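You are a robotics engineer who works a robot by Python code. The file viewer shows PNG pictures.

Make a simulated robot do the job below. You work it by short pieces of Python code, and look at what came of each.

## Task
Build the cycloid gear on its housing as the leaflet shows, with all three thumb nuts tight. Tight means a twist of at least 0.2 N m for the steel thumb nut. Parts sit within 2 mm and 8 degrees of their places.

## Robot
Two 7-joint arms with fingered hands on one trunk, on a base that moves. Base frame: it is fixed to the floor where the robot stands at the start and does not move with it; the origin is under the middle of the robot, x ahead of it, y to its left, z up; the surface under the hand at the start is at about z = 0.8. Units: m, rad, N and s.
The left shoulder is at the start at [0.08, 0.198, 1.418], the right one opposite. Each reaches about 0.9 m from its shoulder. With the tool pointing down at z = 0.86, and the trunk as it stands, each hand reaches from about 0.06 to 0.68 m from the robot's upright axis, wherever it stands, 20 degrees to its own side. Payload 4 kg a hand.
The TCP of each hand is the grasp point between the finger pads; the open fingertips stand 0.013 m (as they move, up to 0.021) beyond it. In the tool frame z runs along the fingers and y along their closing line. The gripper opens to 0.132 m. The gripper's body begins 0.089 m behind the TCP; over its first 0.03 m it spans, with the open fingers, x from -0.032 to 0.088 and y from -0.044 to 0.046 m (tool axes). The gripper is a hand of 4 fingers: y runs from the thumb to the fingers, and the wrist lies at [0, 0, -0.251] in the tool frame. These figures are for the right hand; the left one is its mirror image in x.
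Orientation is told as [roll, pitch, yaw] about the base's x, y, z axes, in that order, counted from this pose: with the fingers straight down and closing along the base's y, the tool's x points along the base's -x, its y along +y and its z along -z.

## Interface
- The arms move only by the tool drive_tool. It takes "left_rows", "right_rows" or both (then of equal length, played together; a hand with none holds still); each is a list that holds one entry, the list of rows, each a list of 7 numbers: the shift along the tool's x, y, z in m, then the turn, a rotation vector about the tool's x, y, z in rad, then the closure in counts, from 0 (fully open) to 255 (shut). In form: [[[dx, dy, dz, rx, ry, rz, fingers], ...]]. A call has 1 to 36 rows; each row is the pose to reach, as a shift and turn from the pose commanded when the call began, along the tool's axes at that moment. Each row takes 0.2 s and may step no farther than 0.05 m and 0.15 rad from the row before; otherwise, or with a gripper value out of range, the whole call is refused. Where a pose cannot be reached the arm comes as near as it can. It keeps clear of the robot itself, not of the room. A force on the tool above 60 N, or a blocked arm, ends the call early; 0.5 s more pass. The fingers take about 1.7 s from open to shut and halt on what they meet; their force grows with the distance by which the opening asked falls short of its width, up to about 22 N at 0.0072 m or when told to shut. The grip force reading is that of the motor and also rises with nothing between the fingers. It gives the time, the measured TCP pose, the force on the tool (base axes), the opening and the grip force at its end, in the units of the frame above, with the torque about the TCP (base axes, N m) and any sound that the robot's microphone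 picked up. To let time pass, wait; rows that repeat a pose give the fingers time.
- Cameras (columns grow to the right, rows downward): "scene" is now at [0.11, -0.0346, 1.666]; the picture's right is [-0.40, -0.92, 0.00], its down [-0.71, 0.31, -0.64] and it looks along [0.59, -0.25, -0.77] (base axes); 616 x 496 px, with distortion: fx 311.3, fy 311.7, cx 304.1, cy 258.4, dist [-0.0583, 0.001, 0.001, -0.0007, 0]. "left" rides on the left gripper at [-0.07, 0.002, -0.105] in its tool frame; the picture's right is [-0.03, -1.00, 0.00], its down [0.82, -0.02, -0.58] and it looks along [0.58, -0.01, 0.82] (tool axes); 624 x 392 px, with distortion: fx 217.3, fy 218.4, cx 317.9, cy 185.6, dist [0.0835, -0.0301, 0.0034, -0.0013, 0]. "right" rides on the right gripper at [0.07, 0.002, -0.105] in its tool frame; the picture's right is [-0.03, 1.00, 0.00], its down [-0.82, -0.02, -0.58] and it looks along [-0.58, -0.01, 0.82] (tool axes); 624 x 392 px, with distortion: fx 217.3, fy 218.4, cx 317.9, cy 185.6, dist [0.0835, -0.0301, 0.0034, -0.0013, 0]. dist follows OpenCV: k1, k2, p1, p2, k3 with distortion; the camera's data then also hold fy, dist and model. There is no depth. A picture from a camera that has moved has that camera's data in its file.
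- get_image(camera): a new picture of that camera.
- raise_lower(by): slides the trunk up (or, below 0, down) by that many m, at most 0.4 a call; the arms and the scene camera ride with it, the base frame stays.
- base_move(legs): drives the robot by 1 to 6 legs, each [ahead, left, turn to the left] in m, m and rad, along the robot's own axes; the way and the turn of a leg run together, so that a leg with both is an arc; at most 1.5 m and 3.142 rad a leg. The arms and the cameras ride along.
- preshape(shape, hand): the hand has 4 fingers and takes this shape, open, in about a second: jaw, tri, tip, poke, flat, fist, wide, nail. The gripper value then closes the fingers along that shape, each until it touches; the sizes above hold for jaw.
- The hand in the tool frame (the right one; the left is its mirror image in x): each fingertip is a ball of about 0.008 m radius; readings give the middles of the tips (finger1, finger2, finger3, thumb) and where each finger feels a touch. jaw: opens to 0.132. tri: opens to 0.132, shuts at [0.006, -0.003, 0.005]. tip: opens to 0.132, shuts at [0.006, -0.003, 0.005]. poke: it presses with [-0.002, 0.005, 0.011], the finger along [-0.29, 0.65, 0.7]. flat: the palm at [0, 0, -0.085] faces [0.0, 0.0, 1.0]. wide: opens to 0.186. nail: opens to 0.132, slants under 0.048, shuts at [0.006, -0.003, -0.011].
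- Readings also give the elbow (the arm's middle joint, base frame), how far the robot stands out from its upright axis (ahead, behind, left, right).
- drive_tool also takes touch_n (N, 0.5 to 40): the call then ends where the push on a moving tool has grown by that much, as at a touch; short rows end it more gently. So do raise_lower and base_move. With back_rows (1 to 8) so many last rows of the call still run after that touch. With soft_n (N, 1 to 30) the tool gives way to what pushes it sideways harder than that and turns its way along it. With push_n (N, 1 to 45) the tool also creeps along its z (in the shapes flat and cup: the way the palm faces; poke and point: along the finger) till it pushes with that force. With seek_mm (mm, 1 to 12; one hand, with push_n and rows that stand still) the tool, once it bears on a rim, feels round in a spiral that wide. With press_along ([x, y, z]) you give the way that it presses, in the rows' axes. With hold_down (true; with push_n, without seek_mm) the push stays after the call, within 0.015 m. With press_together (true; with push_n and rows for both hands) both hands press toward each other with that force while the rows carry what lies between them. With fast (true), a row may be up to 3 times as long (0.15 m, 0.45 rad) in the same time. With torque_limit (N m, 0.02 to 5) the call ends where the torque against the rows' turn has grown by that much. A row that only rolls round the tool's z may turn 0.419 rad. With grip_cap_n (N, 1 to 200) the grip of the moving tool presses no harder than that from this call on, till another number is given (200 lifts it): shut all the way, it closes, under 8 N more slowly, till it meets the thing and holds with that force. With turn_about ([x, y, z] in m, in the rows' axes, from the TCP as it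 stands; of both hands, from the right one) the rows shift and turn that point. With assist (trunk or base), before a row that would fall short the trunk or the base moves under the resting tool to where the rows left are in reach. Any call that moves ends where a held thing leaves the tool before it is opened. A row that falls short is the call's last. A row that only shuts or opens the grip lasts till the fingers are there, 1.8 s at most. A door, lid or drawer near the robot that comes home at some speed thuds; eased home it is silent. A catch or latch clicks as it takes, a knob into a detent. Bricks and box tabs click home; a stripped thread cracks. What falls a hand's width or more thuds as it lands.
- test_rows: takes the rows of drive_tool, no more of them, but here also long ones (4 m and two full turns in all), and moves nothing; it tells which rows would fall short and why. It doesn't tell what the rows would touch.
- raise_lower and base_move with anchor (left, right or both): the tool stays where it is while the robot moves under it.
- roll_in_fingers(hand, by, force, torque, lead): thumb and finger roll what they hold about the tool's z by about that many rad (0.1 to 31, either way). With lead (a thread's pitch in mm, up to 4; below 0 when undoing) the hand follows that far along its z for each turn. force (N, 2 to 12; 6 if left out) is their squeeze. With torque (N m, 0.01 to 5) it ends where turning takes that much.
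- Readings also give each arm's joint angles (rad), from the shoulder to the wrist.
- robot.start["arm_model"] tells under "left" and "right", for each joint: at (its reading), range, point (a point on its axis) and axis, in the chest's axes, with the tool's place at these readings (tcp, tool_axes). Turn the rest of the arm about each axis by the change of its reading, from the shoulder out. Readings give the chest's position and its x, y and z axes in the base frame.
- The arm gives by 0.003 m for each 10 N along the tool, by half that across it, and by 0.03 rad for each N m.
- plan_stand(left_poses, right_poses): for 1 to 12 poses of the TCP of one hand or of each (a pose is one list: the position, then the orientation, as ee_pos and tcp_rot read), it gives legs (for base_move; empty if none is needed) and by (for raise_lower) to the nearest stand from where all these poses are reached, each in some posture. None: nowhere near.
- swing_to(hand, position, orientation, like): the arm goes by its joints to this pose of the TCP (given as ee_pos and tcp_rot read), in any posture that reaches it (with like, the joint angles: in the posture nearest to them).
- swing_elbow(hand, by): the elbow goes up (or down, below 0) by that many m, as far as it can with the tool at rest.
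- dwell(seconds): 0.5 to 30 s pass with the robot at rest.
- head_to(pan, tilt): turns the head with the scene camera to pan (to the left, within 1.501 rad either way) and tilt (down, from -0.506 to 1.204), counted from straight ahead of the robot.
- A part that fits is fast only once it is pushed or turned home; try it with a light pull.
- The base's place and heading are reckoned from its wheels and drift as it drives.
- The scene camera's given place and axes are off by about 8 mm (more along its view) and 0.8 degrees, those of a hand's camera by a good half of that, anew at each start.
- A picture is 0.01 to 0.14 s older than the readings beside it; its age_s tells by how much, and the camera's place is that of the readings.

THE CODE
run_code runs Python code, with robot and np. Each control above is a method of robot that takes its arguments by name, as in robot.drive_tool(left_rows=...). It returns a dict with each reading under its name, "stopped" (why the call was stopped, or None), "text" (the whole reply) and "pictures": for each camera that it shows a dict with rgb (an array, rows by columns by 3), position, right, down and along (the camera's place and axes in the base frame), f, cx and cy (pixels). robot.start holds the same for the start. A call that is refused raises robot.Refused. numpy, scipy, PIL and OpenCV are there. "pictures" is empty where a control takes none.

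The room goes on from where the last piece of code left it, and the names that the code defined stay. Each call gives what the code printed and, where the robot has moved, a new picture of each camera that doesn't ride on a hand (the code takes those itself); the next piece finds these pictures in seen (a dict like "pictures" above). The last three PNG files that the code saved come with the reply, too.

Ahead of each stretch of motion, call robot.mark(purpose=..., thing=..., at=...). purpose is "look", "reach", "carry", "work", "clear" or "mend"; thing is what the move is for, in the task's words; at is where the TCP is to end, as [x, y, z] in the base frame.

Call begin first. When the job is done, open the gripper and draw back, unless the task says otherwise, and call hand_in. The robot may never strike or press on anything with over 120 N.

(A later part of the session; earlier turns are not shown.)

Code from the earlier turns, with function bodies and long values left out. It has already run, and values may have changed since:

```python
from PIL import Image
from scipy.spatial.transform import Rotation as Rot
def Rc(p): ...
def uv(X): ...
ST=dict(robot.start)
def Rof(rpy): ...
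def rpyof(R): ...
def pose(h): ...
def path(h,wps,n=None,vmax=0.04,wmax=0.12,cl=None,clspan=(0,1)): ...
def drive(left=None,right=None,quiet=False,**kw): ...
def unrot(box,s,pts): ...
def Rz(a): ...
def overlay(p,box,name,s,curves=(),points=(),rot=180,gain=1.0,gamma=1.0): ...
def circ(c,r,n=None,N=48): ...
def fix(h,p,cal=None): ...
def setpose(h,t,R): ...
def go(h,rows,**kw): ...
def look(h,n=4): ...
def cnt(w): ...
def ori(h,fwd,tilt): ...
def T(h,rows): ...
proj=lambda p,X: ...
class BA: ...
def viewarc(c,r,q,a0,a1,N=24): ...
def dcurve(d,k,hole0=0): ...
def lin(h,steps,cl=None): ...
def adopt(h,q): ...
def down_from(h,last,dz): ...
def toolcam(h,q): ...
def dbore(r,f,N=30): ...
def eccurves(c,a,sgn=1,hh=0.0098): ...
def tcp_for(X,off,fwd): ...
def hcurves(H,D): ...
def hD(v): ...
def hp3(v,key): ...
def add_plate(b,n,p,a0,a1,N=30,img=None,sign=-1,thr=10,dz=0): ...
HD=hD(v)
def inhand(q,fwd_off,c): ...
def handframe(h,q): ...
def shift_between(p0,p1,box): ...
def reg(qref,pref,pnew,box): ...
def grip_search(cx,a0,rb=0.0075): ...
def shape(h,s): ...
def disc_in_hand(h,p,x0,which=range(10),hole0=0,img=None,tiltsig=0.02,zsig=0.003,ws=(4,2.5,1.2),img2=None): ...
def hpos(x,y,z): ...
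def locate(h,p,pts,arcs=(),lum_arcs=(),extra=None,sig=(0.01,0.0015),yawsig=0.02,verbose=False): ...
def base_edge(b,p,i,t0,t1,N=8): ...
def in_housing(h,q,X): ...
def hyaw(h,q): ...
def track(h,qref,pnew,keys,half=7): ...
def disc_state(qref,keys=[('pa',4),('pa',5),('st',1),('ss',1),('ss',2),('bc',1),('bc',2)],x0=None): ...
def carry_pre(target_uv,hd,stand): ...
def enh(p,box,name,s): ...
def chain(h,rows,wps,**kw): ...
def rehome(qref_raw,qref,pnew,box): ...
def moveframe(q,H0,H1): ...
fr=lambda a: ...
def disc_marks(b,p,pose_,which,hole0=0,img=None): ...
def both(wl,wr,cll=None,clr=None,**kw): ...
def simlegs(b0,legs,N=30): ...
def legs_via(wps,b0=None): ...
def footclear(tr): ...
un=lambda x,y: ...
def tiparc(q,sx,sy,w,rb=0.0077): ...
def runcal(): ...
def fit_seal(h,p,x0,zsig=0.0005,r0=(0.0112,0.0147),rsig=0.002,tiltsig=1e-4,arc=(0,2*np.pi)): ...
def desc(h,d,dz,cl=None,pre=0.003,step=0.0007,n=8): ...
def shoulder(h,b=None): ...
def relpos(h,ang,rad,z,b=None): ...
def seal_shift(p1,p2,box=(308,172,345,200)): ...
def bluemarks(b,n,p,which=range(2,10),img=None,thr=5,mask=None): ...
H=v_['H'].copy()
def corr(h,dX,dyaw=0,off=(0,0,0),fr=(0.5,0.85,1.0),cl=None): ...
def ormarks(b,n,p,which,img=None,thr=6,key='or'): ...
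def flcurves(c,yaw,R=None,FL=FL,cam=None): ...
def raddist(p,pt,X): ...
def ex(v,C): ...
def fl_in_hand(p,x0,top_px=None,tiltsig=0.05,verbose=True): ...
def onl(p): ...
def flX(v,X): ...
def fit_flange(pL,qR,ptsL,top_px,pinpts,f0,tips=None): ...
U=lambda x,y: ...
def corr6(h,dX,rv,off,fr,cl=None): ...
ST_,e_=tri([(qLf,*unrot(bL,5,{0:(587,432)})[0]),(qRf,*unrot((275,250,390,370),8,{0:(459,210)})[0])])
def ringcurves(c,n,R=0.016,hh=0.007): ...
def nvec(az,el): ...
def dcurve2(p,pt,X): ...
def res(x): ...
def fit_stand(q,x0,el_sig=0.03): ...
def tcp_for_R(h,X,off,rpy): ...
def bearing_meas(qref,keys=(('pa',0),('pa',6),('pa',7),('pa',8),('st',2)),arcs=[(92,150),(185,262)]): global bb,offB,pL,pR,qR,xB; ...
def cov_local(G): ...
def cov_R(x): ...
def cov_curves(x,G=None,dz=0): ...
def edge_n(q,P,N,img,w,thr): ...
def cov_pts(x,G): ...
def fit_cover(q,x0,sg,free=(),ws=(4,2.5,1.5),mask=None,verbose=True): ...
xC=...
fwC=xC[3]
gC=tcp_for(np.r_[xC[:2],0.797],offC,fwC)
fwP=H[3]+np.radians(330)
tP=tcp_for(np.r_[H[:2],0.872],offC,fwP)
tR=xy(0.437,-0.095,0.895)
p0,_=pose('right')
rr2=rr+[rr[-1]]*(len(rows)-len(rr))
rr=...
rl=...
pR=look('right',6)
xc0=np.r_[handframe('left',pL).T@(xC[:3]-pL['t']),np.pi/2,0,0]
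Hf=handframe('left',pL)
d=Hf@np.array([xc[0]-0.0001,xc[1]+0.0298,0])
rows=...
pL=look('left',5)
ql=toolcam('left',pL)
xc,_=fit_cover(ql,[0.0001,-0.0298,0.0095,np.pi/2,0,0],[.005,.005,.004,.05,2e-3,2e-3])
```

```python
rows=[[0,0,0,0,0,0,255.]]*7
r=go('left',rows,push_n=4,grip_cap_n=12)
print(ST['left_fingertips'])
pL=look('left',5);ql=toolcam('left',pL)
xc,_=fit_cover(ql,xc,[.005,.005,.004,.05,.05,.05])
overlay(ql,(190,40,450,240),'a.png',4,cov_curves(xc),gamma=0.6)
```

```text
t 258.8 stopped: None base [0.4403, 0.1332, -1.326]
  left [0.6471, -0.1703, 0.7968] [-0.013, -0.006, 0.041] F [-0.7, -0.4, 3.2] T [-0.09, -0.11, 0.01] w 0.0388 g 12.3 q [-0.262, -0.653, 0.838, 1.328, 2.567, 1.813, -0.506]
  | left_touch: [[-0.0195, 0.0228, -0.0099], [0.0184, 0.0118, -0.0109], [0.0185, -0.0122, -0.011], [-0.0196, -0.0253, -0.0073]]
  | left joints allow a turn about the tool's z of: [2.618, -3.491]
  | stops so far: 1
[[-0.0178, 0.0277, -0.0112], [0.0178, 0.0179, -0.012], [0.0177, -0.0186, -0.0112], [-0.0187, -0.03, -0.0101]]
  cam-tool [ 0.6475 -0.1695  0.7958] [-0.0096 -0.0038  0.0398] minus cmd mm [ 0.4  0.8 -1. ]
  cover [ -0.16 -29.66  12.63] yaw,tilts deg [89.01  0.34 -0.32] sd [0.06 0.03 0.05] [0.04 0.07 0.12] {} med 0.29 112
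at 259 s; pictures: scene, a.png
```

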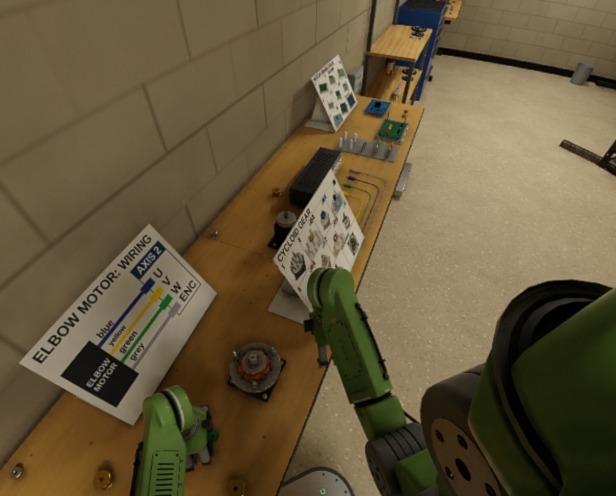

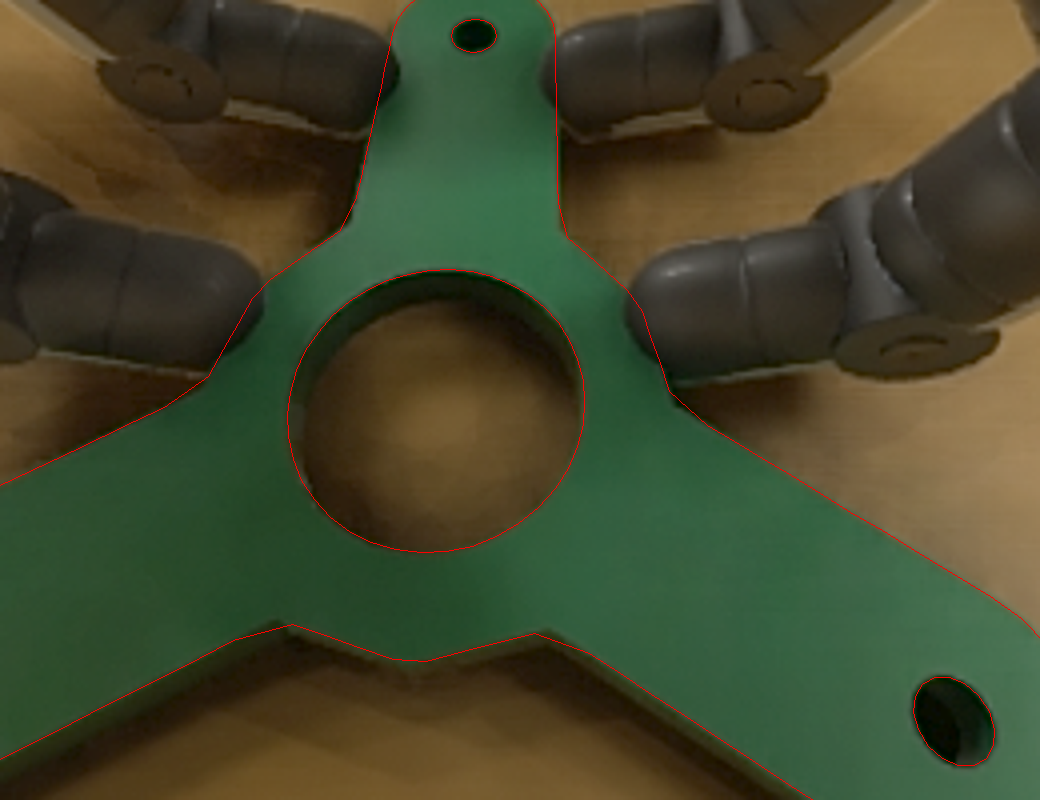

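```python
robot.mark(purpose="carry",thing="cover",at=[float(tP[0]),float(tP[1]),0.872])
p0,_=pose('left')
rows=path('left',[(p0+[0,0,0.024],ori('left',fwC,0))],n=4)
r=go('left',rows)
print(ST['left_fingertips'])
pL=look('left',5);ql=toolcam('left',pL)
xc,_=fit_cover(ql,xc,[.005,.005,.004,.05,.05,.05])
overlay(ql,(190,40,450,240),'a.png',4,cov_curves(xc),gamma=0.6)
```

```text
t 260.0 stopped: None base [0.4403, 0.1332, -1.326]
  left [0.6458, -0.17, 0.8191] [0.007, 0.002, 0.042] F [-0.3, 0.1, -1.5] T [0.04, 0.01, 0.01] w 0.0392 g 11.7 q [-0.255, -0.681, 0.897, 1.354, 2.525, 1.916, -0.562]
  | left_touch: [[-0.0205, 0.0225, -0.0106], [0.0174, 0.0126, -0.0108], [0.0174, -0.0117, -0.0109], [-0.02, -0.0239, -0.0088]]
  | left joints allow a turn about the tool's z of: [2.443, -3.665]
  | stops so far: 1
  cmd [ 0.6471 -0.1703  0.8208] [0.     0.     0.0428] reading-cmd mm [-1.3  0.3 -1.7]
[[-0.0181, 0.0277, -0.0109], [0.0178, 0.0179, -0.012], [0.0177, -0.0186, -0.0112], [-0.0175, -0.0295, -0.0098]]
  cam-tool [ 0.6467 -0.1704  0.8184] [0.0067 0.0038 0.0422] minus cmd mm [-0.4 -0.1 -2.4]
  cover [ -0.18 -29.69  11.54] yaw,tilts deg [89.04  1.89 -0.57] sd [0.06 0.03 0.05] [0.04 0.07 0.12] {} med 0.28 117
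at 260 s; pictures: scene, a.png
```

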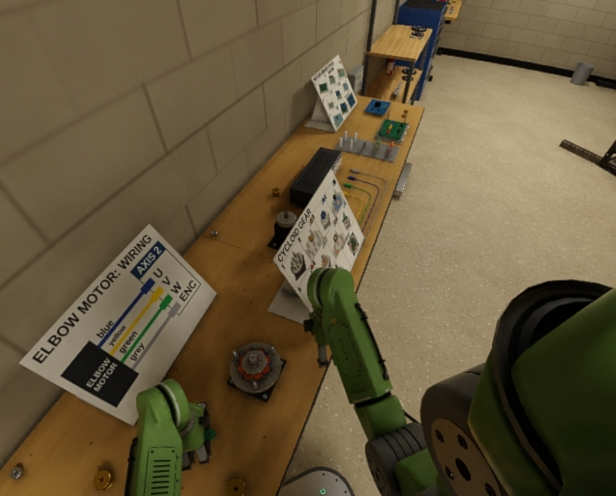

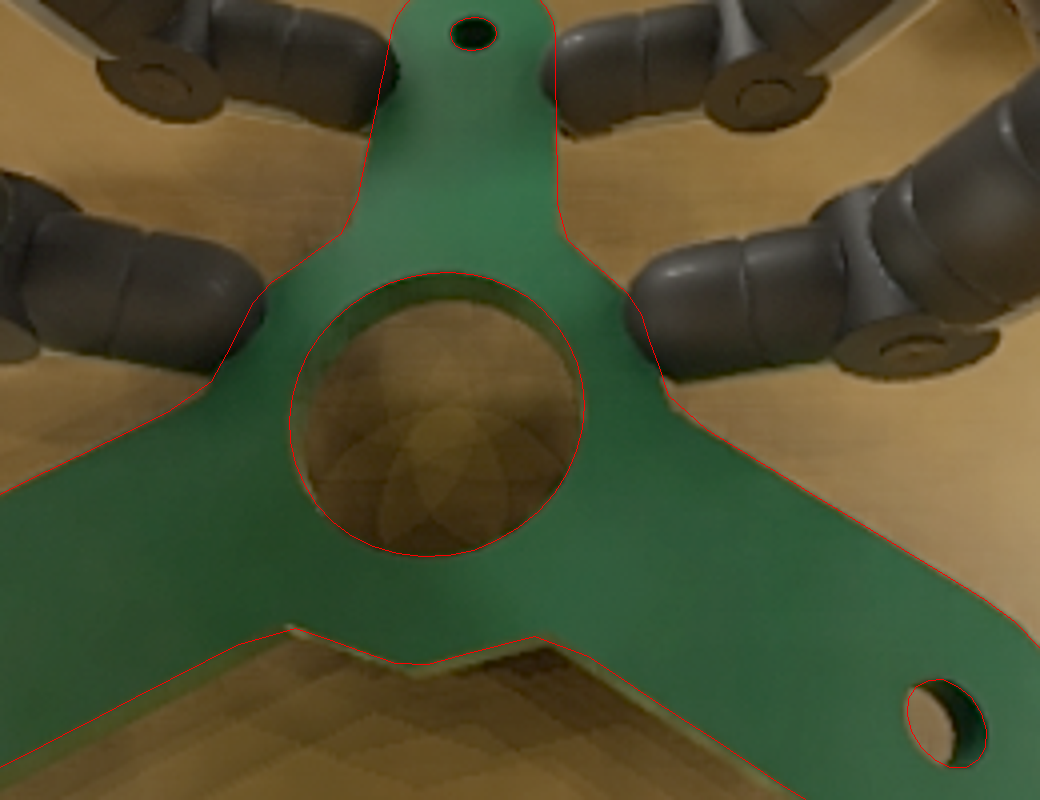

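```python
import time
for i in range(3):
    rr_=robot.get_image(camera='left');p=fix('left',rr_['pictures']['left']);print(rr_.get('time'))
    x_,_=fit_cover(toolcam('left',p),xc,[.005,.005,.004,.05,.05,.05],ws=(2.5,1.5))
```

```text
None
  cover [ -0.2  -29.67  11.54] yaw,tilts deg [89.02  1.87 -0.63] sd [0.06 0.03 0.05] [0.04 0.07 0.13] {} med 0.27 114
None
  cover [ -0.19 -29.69  11.53] yaw,tilts deg [89.03  1.91 -0.59] sd [0.05 0.03 0.05] [0.04 0.07 0.11] {} med 0.28 119
None
  cover [ -0.21 -29.7   11.55] yaw,tilts deg [89.02  1.9  -0.65] sd [0.05 0.03 0.05] [0.04 0.07 0.12] {} med 0.28 117
at 260 s; pictures: none, as the robot has not moved
```

```python
def hand_for_cover(xc,zbot):
    Rc=Rz(fwP);Hf=Rc@cov_R(xc).T;R=Hf@Rof(ori('left',np.pi/2,0))
    return np.r_[H[:2],zbot+0.007]-Hf@xc[:3],rpyof(R)
t1,e1=hand_for_cover(xc,0.899);print(t1,e1)
p0,_=pose('left')
wps=[(np.r_[p0[:2]+0.08*(t1[:2]-p0[:2]),0.865],None),(np.r_[p0[:2]+0.4*(t1[:2]-p0[:2]),0.915],0.5*(np.array(e1)+np.array(ST['left_tcp_rot']))),(np.r_[p0[:2]+0.88*(t1[:2]-p0[:2]),0.922],e1),(np.r_[t1[:2],0.914],e1),(t1,e1)]
rows=path('left',wps,vmax=0.028);print(len(rows),T('left',rows))
r=go('left',rows)
pL=look('left',6);pR=look('right',6);ql=toolcam('left',pL)
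xc,_=fit_cover(ql,xc,[.005,.005,.004,.05,.05,.05])
overlay(pL,(170,0,490,260),'a.png',4,hcurves(H,HD),gamma=0.6)
overlay(pR,(265,275,395,375),'b.png',9,[],gamma=0.7)
```

```text
[ 0.4739 -0.3238  0.8935] [-0.0099 -0.033   0.4817]
11 every row is in reach
t 262.7 stopped: None base [0.4403, 0.1332, -1.326]
  left [0.4722, -0.325, 0.8906] [0.0, -0.038, 0.482] F [0.4, 0.5, -0.9] T [-0.03, 0.01, 0.02] w 0.0392 g 12.1 q [-0.653, 0.084, 0.714, 0.915, 2.365, 2.159, 0.14]
  | left_touch: [[-0.0204, 0.0228, -0.0078], [0.018, 0.0129, -0.0116], [0.0181, -0.0115, -0.0117], [-0.0195, -0.0236, -0.009]]
  | left joints allow a turn about the tool's z of: [3.316, -2.967]
  | stops so far: 1
  cmd [ 0.4739 -0.3238  0.8935] [-0.0099 -0.033   0.4817] reading-cmd mm [-1.7 -1.2 -2.9]
  cam-tool [ 0.4721 -0.3254  0.8909] [-0.0022 -0.0355  0.4827] minus cmd mm [-1.8 -1.6 -2.6]
  cam-tool [ 0.3167 -0.3136  0.8927] [-0.0009  0.0014 -0.0011] minus cmd mm [-2.1  0.  -2.3]
  cover [ -0.1  -29.83  11.48] yaw,tilts deg [89.07  1.92 -0.4 ] sd [0.07 0.03 0.05] [0.04 0.08 0.13] {} med 0.28 98
at 263 s; pictures: scene, a.png, b.png
```

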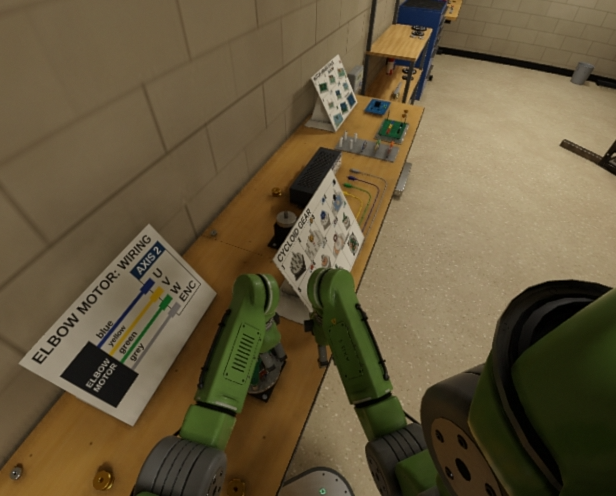

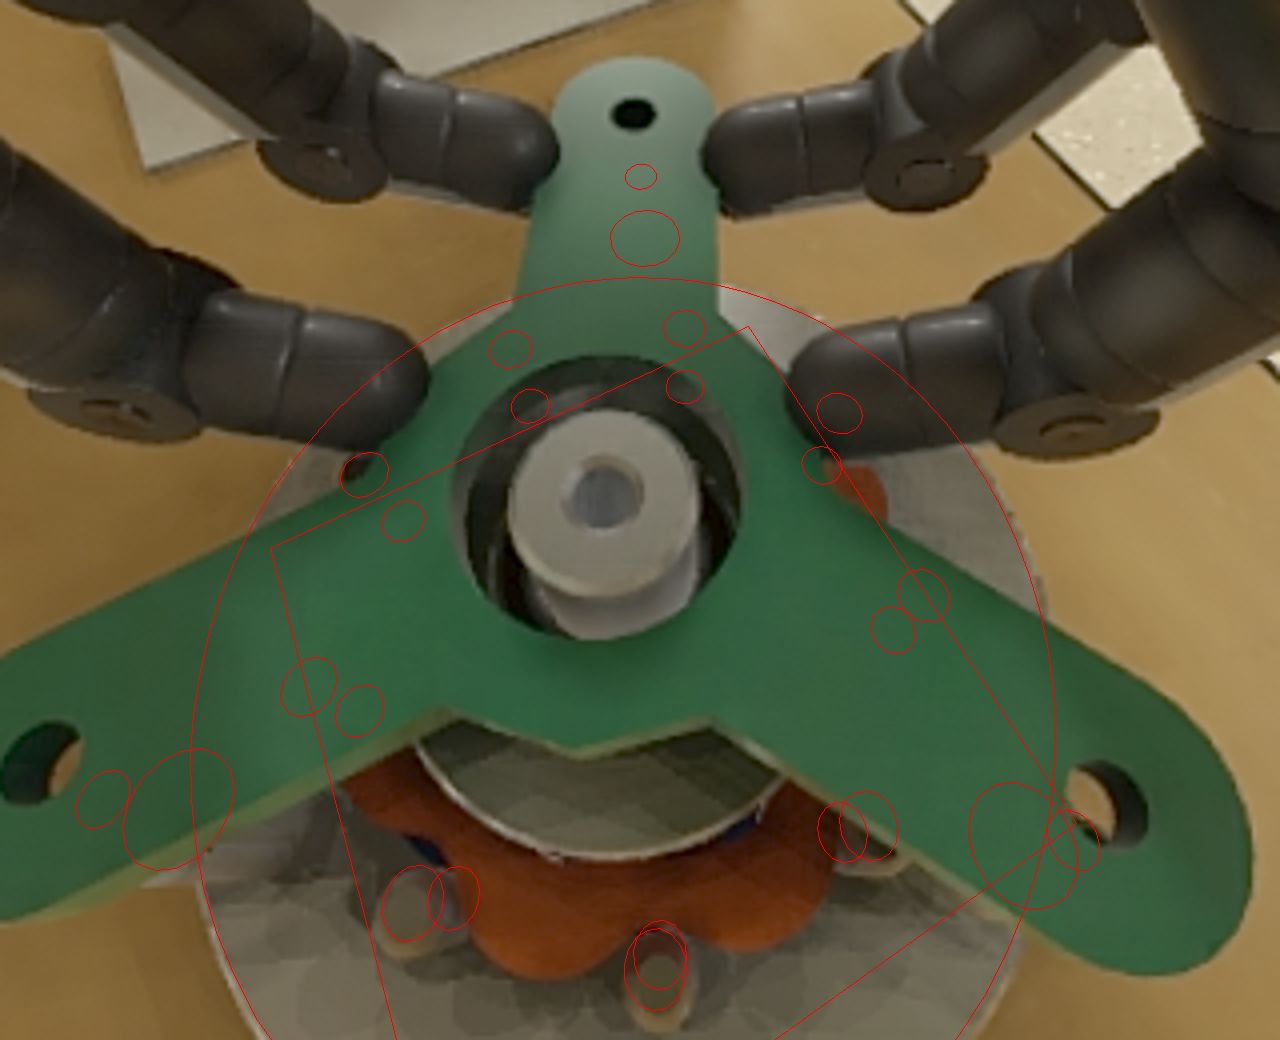

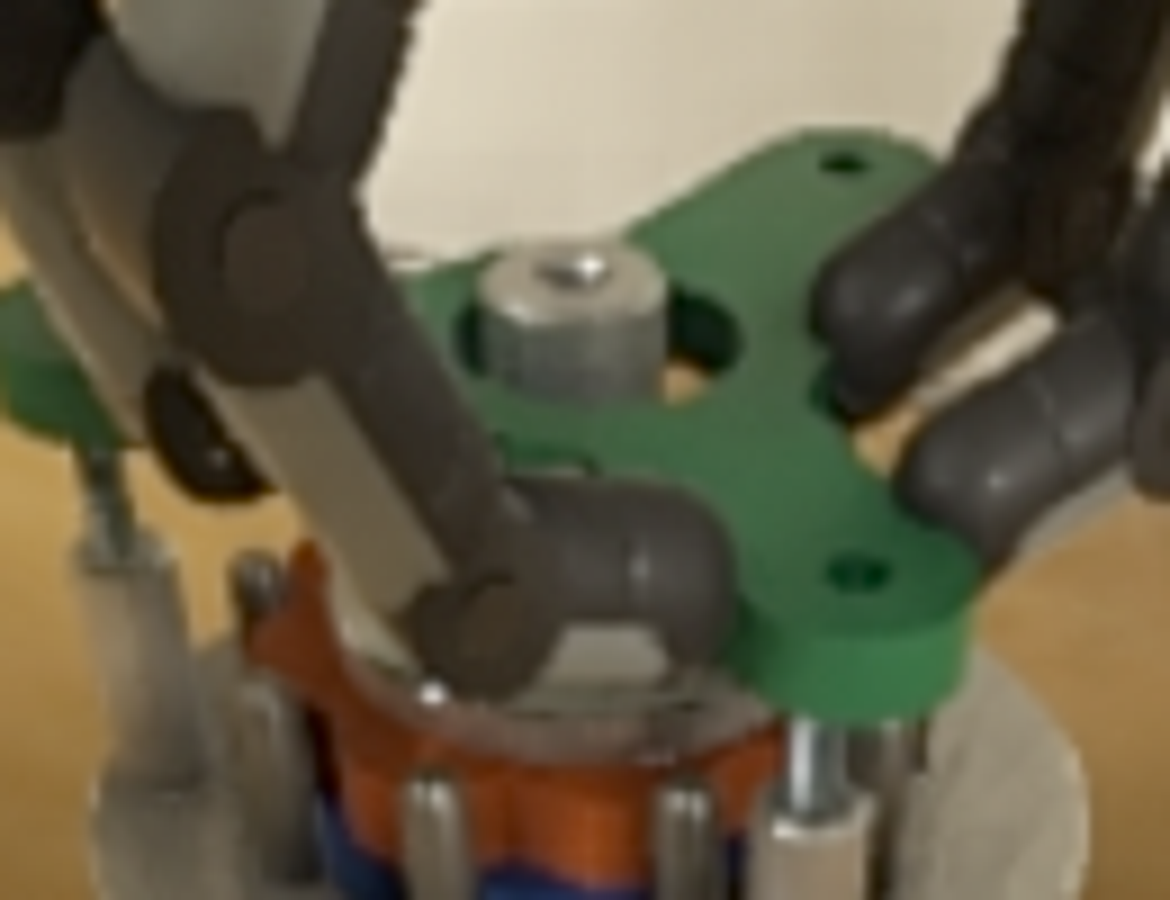

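```python
bx=(170,0,490,260)
for k in [('pa',i) for i in range(9)]+[('st',i) for i in range(3)]:
    u=proj(pL,hp3({'H':H},k))[0];print(k,((bx[2]-u[0]-.5)*4).round(),((bx[3]-u[1]-.5)*4).round(),end='; ')
bx2=(260,0,440,165);overlay(pL,bx2,'a.png',7,[],gamma=0.55)
bx3=(260,205,400,375);overlay(pR,bx3,'b.png',7,[],gamma=0.65)
print()
for k in [('pa',i) for i in range(9)]+[('ss',i) for i in range(3)]+[('bc',i) for i in range(4)]:
    u=proj(pR,hp3({'H':H},k))[0];print(k,((bx3[2]-u[0]-.5)*7).round(),((bx3[3]-u[1]-.5)*7).round(),end='; ')
```

```text
('pa', 0) 508.0 341.0; ('pa', 1) 359.0 468.0; ('pa', 2) 301.0 683.0; ('pa', 3) 407.0 903.0; ('pa', 4) 655.0 971.0; ('pa', 5) 872.0 824.0; ('pa', 6) 928.0 590.0; ('pa', 7) 842.0 406.0; ('pa', 8) 684.0 320.0; ('st', 0) 103.0 799.0; ('st', 1) 1073.0 840.0; ('st', 2) 641.0 177.0; 
('pa', 0) 724.0 521.0; ('pa', 1) 752.0 425.0; ('pa', 2) 661.0 349.0; ('pa', 3) 503.0 318.0; ('pa', 4) 340.0 341.0; ('pa', 5) 232.0 413.0; ('pa', 6) 237.0 509.0; ('pa', 7) 372.0 583.0; ('pa', 8) 573.0 588.0; ('ss', 0) 668.0 288.0; ('ss', 1) 127.0 417.0; ('ss', 2) 670.0 610.0; ('bc', 0) 912.0 757.0; ('bc', 1) 426.0 584.0; ('bc', 2) 62.0 879.0; ('bc', 3) 607.0 1134.0;
at 263 s; pictures: a.png, b.png
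```

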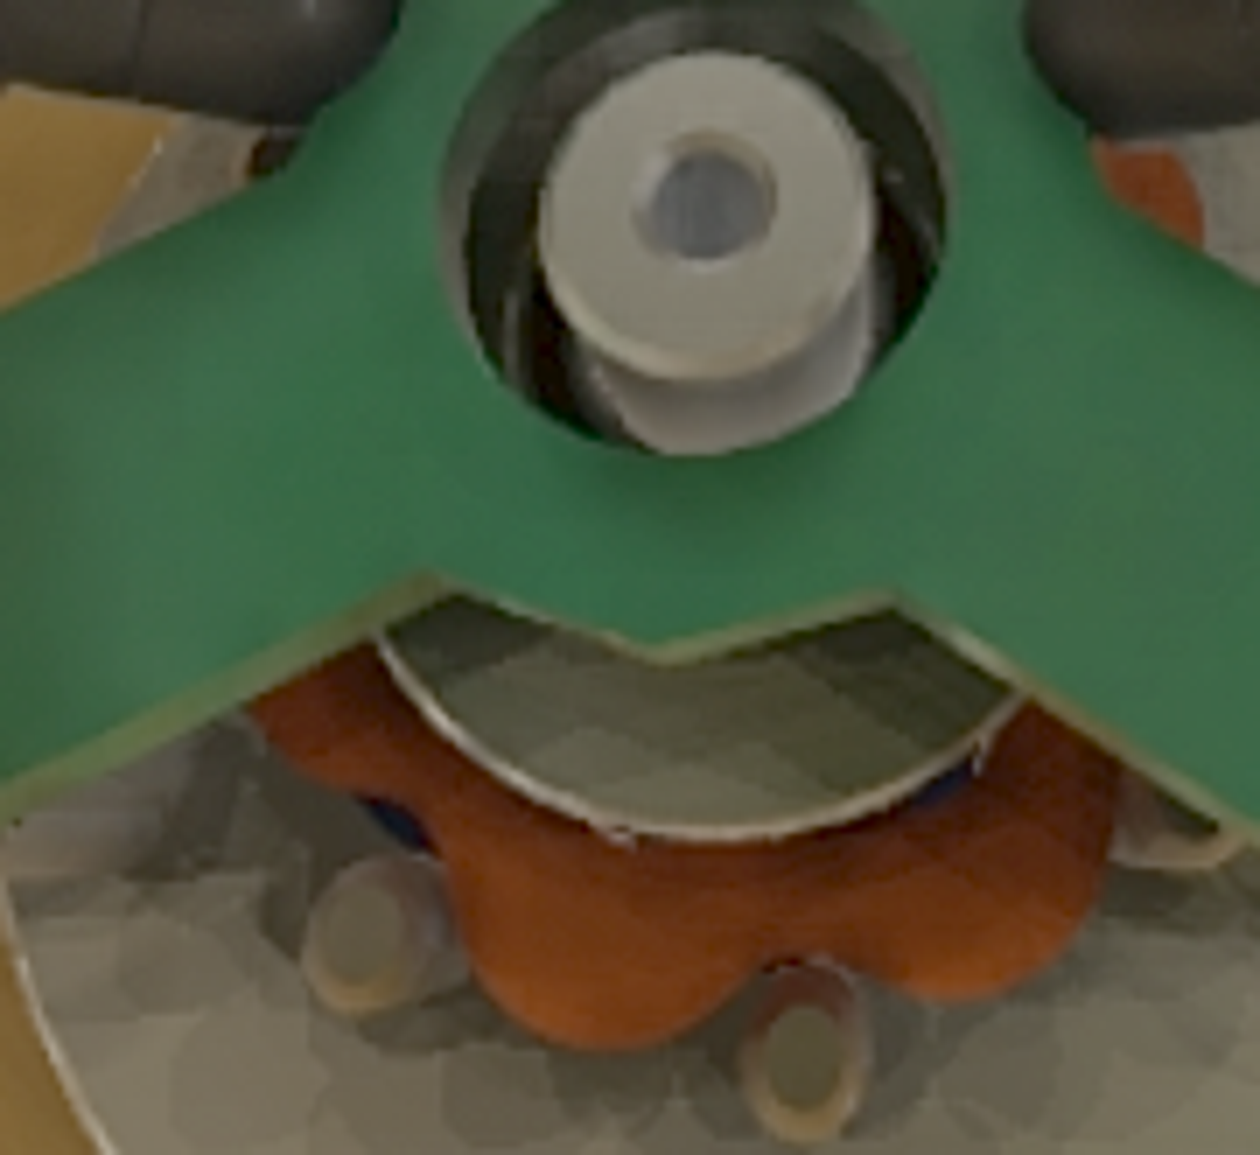

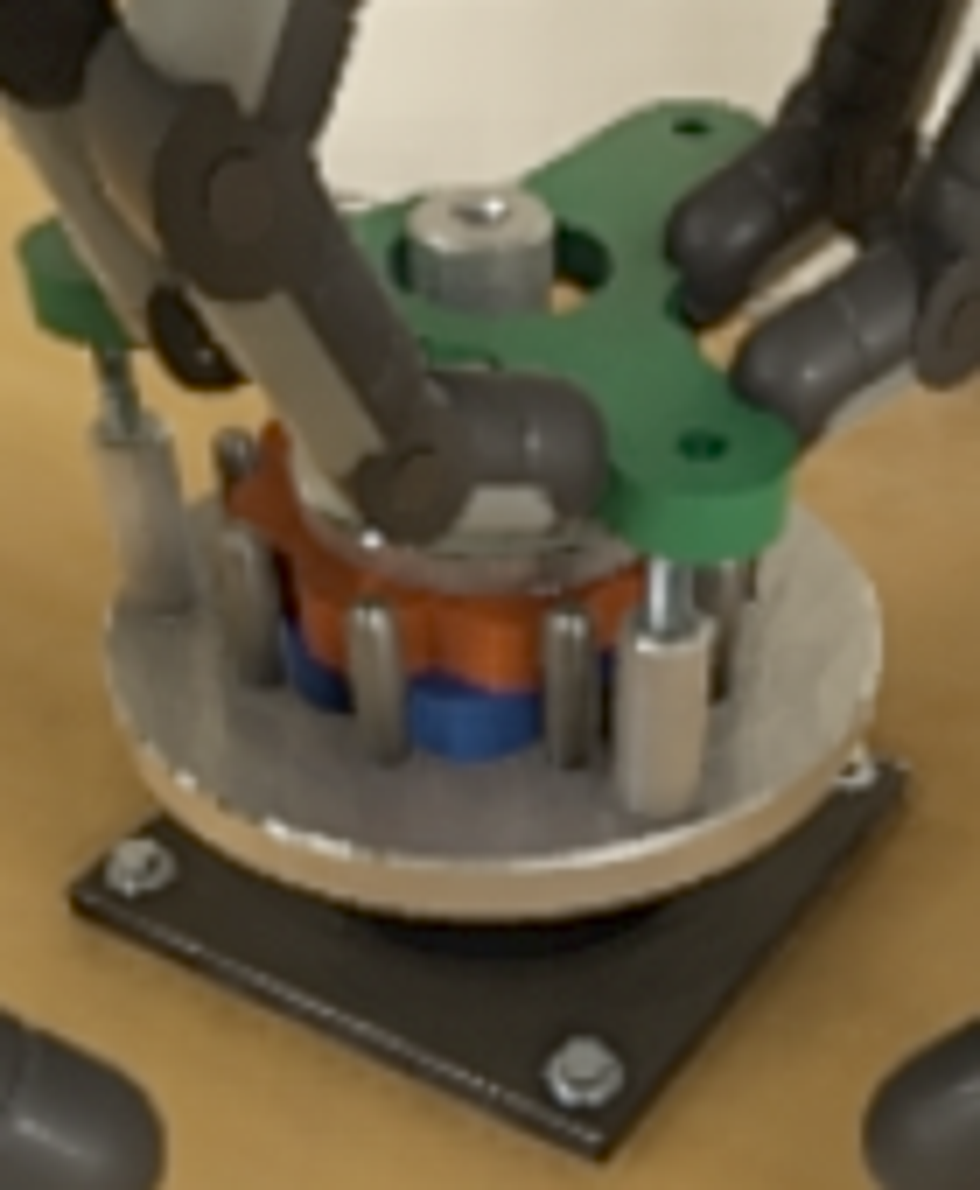

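```python
ptsL=unrot(bx2,7,{('pa',3):(364,937),('pa',4):(804,1060)})
shu=unrot(bx2,7,{0:(703,198)})[0]
def exL(b):
    b.var('s',ST_,[0.0004,0.0004,0.0005]);b.point('p',lambda v,q:v['s'],shu,0.5)
qL=locate('left',pL,ptsL,arcs=[(128,150),(200,228),(262,282),(60,72)],extra=exL,yawsig=0.01,verbose=False)
def cover_state(qL,xc):
    Hf=handframe('left',qL);Rc=Hf@cov_R(xc);c=qL['t']+Hf@xc[:3]
    rv=Rot.from_matrix(Rz(H[3]).T@Rc@Rz(np.radians(330)).T).as_rotvec();cb=Rz(H[3]).T@(c-Rc[:,2]*0.007-H[:3])
    print('cover bottom centre mm',(cb*1000).round(2),'rotvec deg',np.degrees(rv).round(2))
    xw=np.r_[c,fwP+rv[2],(Rz(H[3])@rv)[:2]];return cb,rv,xw
cb,rv,xw=cover_state(qL,xc)
overlay(qL,(170,0,490,260),'a.png',4,hcurves(H,HD)+[(circ(ST_,0.0088),(0,255,255)),(circ(hpos(0.0002,0.0006,0.026),0.031),(0,255,255))],gamma=0.6)
ptsR=unrot(bx3,7,{('pa',5):(233,435),('pa',7):(372,606),('pa',8):(570,613),('ss',2):(668,632),('ss',1):(124,436),('bc',2):(68,895),('bc',3):(603,1146),('bc',0):(907,772)})
qRo=locate('right',pR,ptsR,arcs=[(75,115),(240,280)],yawsig=0.01)
overlay(qRo,bx3,'b.png',7,[c for c in hcurves(H,HD)[18:]]+[(c,(255,255,0)) for c in cov_curves(xw)]+[(circ(ST_,0.0088),(0,255,255))],gamma=0.65)
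```

```text
located: d mm [-0.5 -1.2 -1.6  0.   0.1  1.7] sd [0.13 0.25 0.31 1.44 1.47 4.22] pt res [ 0.4  0.2 -0.5  0.1  0.3 -0.4]
cover bottom centre mm [ 3.49 -0.43 44.71] rotvec deg [-0.19  0.23  0.2 ]
  located: d mm [ 1.3 -0.4  2.5  0.4  0.1  1.4] sd [0.63 0.7  0.43 1.38 1.45 4.09] pt res [-0.1  0.4  0.1  0.3 -0.5  0.9  0.1 -0.6 -1.7 -0.8  0.9  0.2 -0.5 -0.9 -0.5 -0. ]
at 263 s; pictures: a.png, b.png
```

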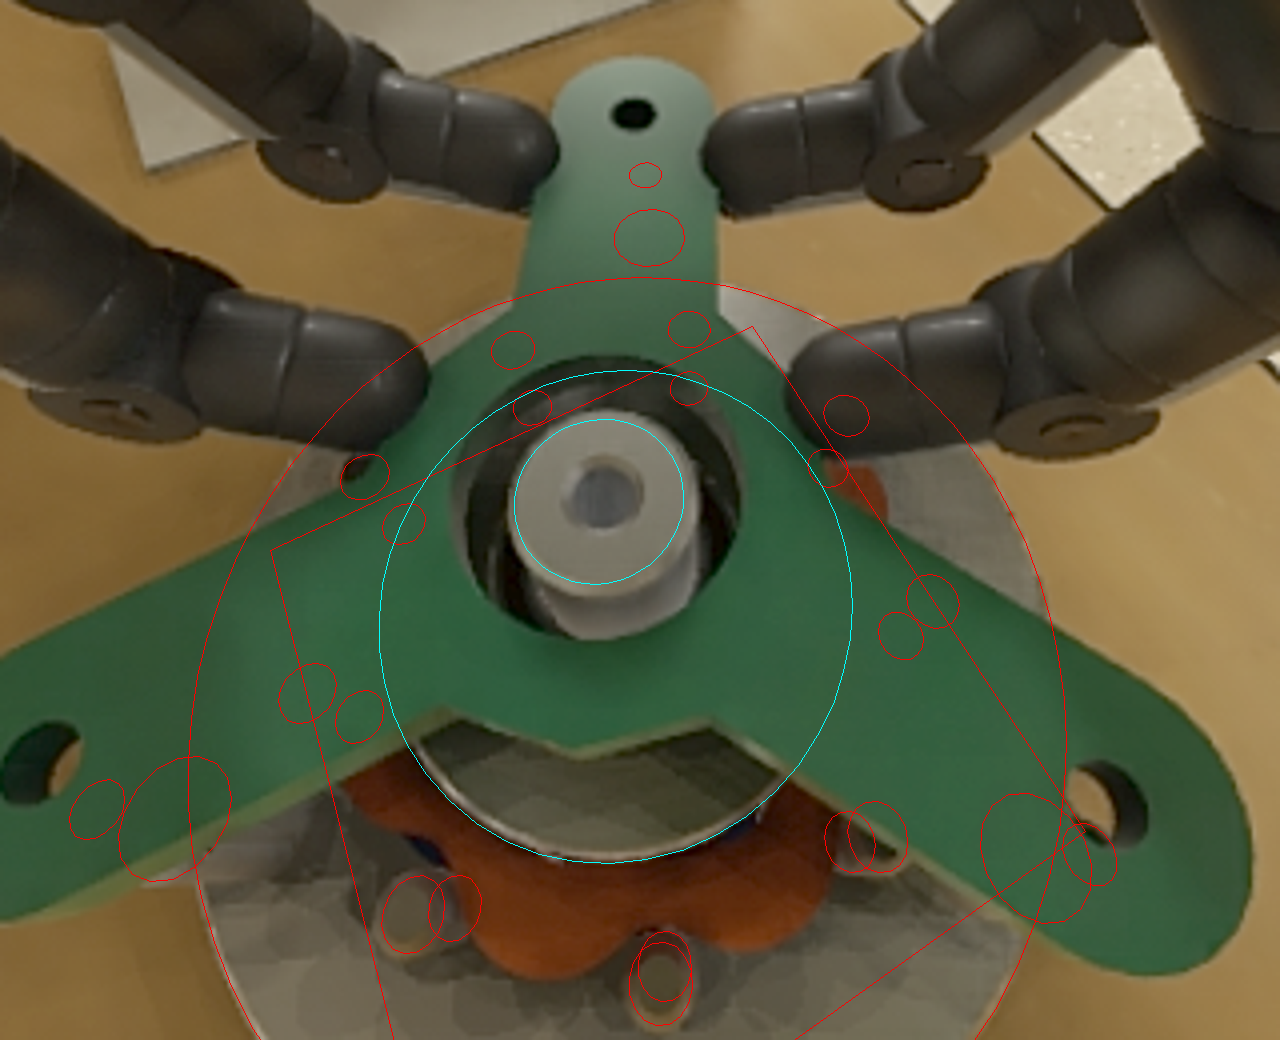

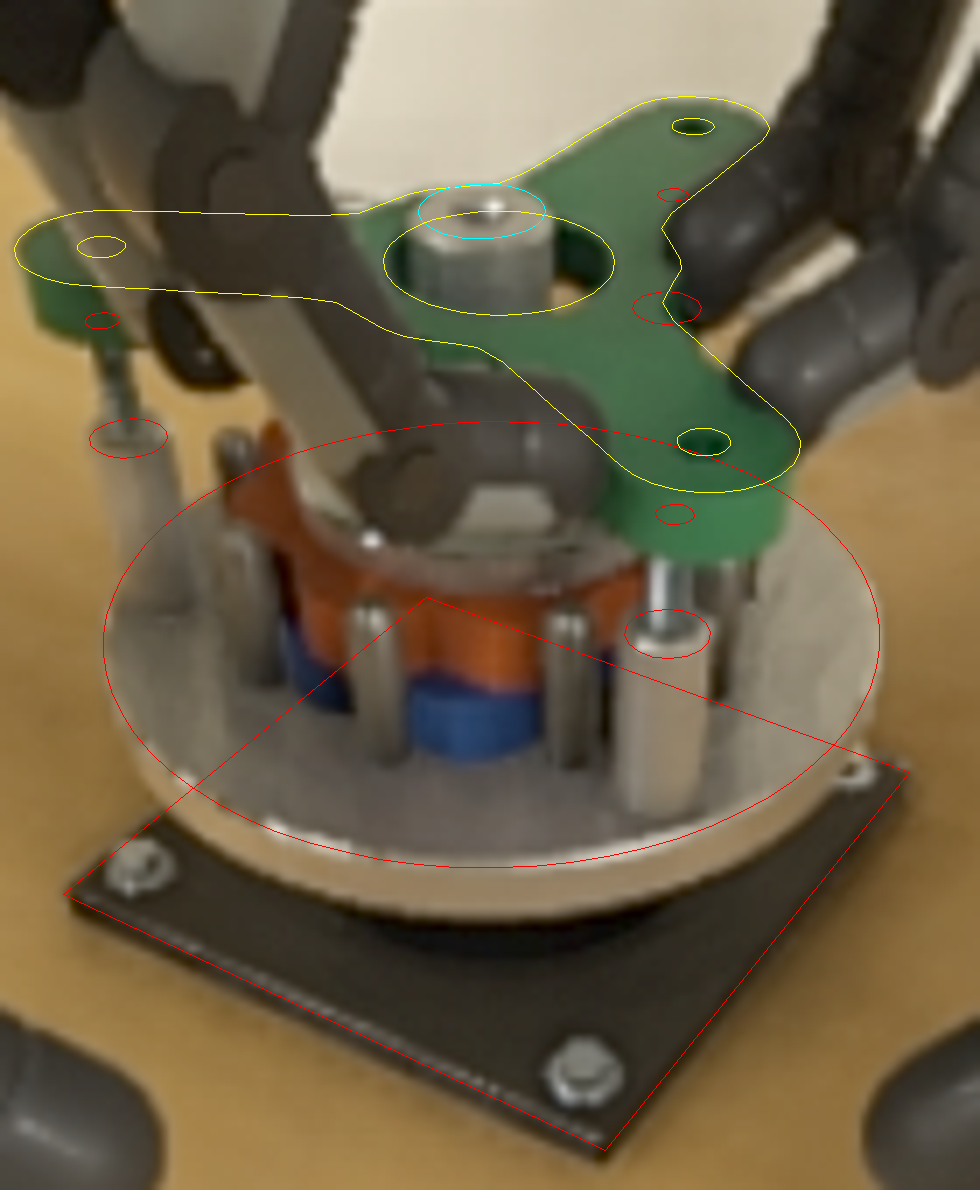

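```python
qLref=qL
off=xc[:3]-[0,0,0.007]
r=go('left',corr6('left',[0.0001-cb[0],0.0002-cb[1],0],-rv,off,[(0.5,-0.0003),(0.9,-0.0003),(1,-0.0002)]),touch_n=3)
def cover_meas():
    global pL,pR,xc,qL,cb,rv,xw,qRo,shu
    pL=look('left',6);pR=look('right',6)
    xc,_=fit_cover(toolcam('left',pL),xc,[.005,.005,.004,.05,.05,.05])
    pts=track('left',qLref,pL,[('pa',3),('pa',4)]);print(list(pts))
    qL=locate('left',pL,pts,arcs=[(128,150),(200,228),(262,282),(60,72)],yawsig=0.005)
    cb,rv,xw=cover_state(qL,xc)
    overlay(qL,(170,0,490,260),'a.png',4,hcurves(H,HD)+[(circ(ST_,0.0088),(0,255,255)),(circ(hpos(0.0002,0.0006,0.026),0.031),(0,255,255))],gamma=0.6)
    q=reg(qRo,qRo,pR,(275,215,385,255))
    overlay(q,(265,275,400,375),'b.png',9,[c for c in hcurves(H,HD)[18:24]]+[(c,(255,255,0)) for c in cov_curves(xw)]+[(c,(0,255,255)) for c in cov_curves(xw,dz=-0.008)],gamma=0.65)
cover_meas()
```

```text
t 264.2 stopped: None base [0.4403, 0.1332, -1.326]
  left [0.4773, -0.322, 0.8912] [-0.002, -0.035, 0.482] F [0.8, 0.7, -1.0] T [0.0, 0.05, 0.03] w 0.0387 g 11.6 q [-0.648, 0.058, 0.728, 0.934, 2.36, 2.168, 0.127]
  | left_touch: [[-0.0209, 0.0231, -0.008], [0.0175, 0.0124, -0.0107], [0.0179, -0.0122, -0.0116], [-0.02, -0.0238, -0.0089]]
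  | left joints allow a turn about the tool's z of: [3.316, -2.967]
  | stops so far: 1
  cmd [ 0.4762 -0.3213  0.8937] [-0.0148 -0.031   0.4783] reading-cmd mm [ 1.1 -0.7 -2.5]
  cam-tool [ 0.4763 -0.3234  0.8902] [-0.0037 -0.0324  0.482 ] minus cmd mm [ 0.1 -2.1 -3.5]
  cam-tool [ 0.3167 -0.3137  0.8926] [-0.0006  0.0012 -0.0012] minus cmd mm [-2.2 -0.2 -2.4]
  cover [ -0.2  -29.82  11.55] yaw,tilts deg [88.99  1.72 -0.57] sd [0.07 0.03 0.05] [0.04 0.08 0.14] {} med 0.29 104
[('pa', 3), ('pa', 4)]
  located: d mm [-2.   0.6  9.7  0.  -0.  -8. ] sd [0.19 0.32 1.26 1.5  1.5  4.16] pt res [-0.3  1.7  0.3 -1.6]
cover bottom centre mm [-1.13  0.11 55.29] rotvec deg [-0.24  0.3  -0.48]
  shift [-0.1139 -0.0977] 0.994
at 264 s; pictures: scene, a.png, b.png
```

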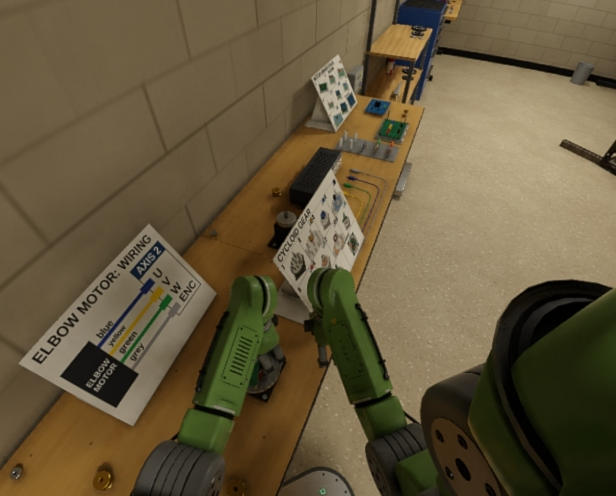

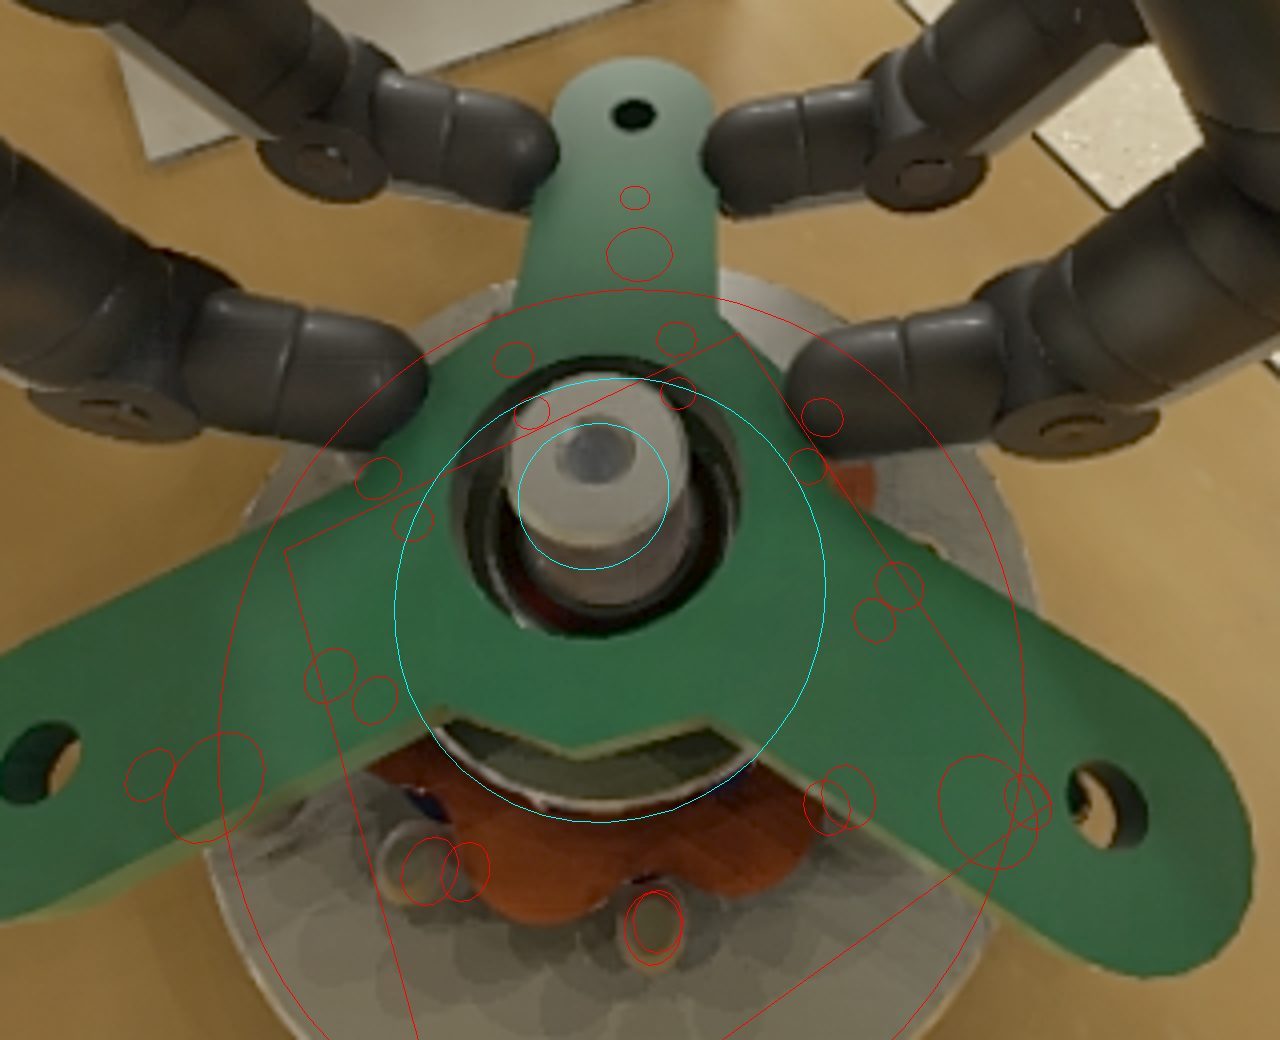

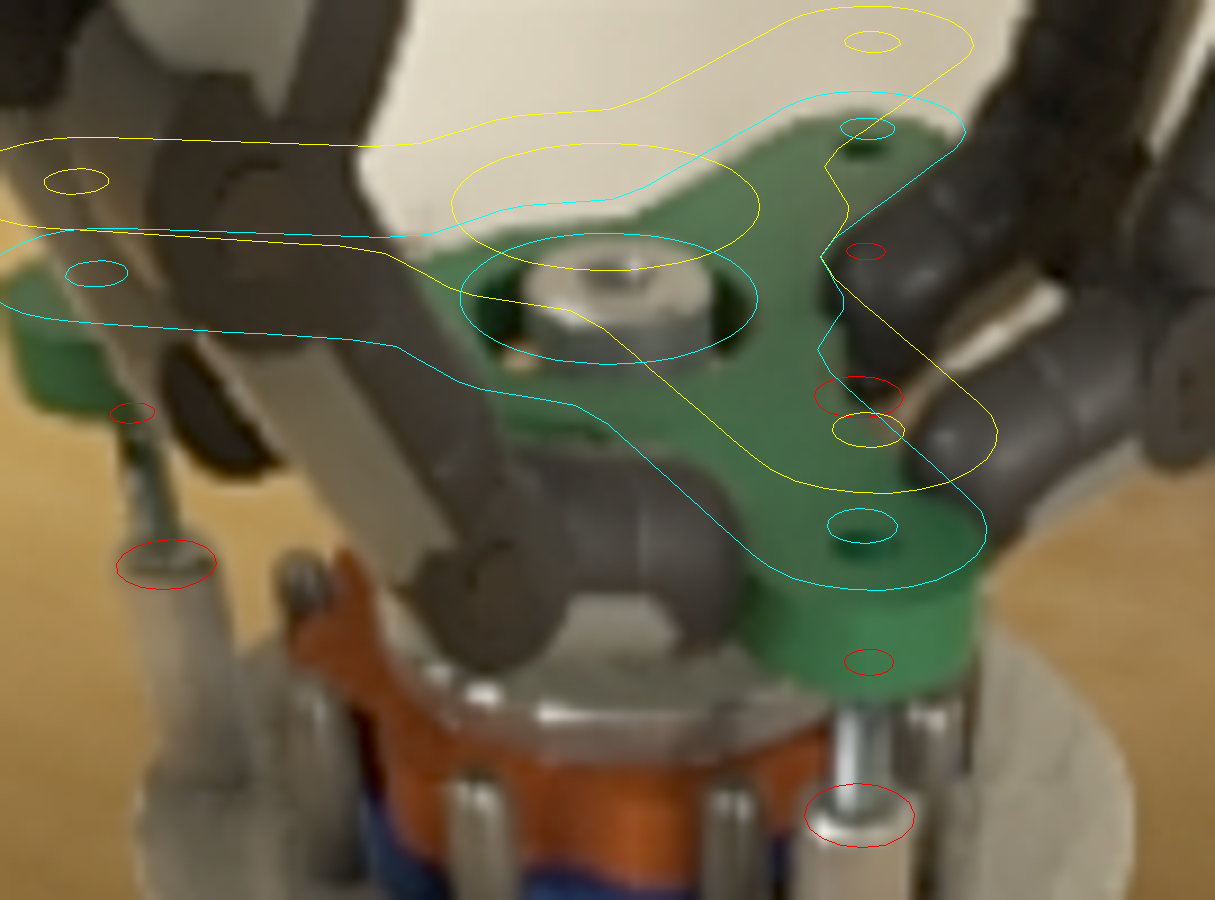

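```python
bx2=(260,10,440,175);overlay(pL,bx2,'a.png',7,[],gamma=0.55)
overlay(pL,(170,20,240,90),'b.png',12,[],gamma=0.5)
overlay(pL,(440,40,510,110),'c.png',12,[],gamma=0.5)
```

```text
at 264 s; pictures: a.png, b.png, c.png
```

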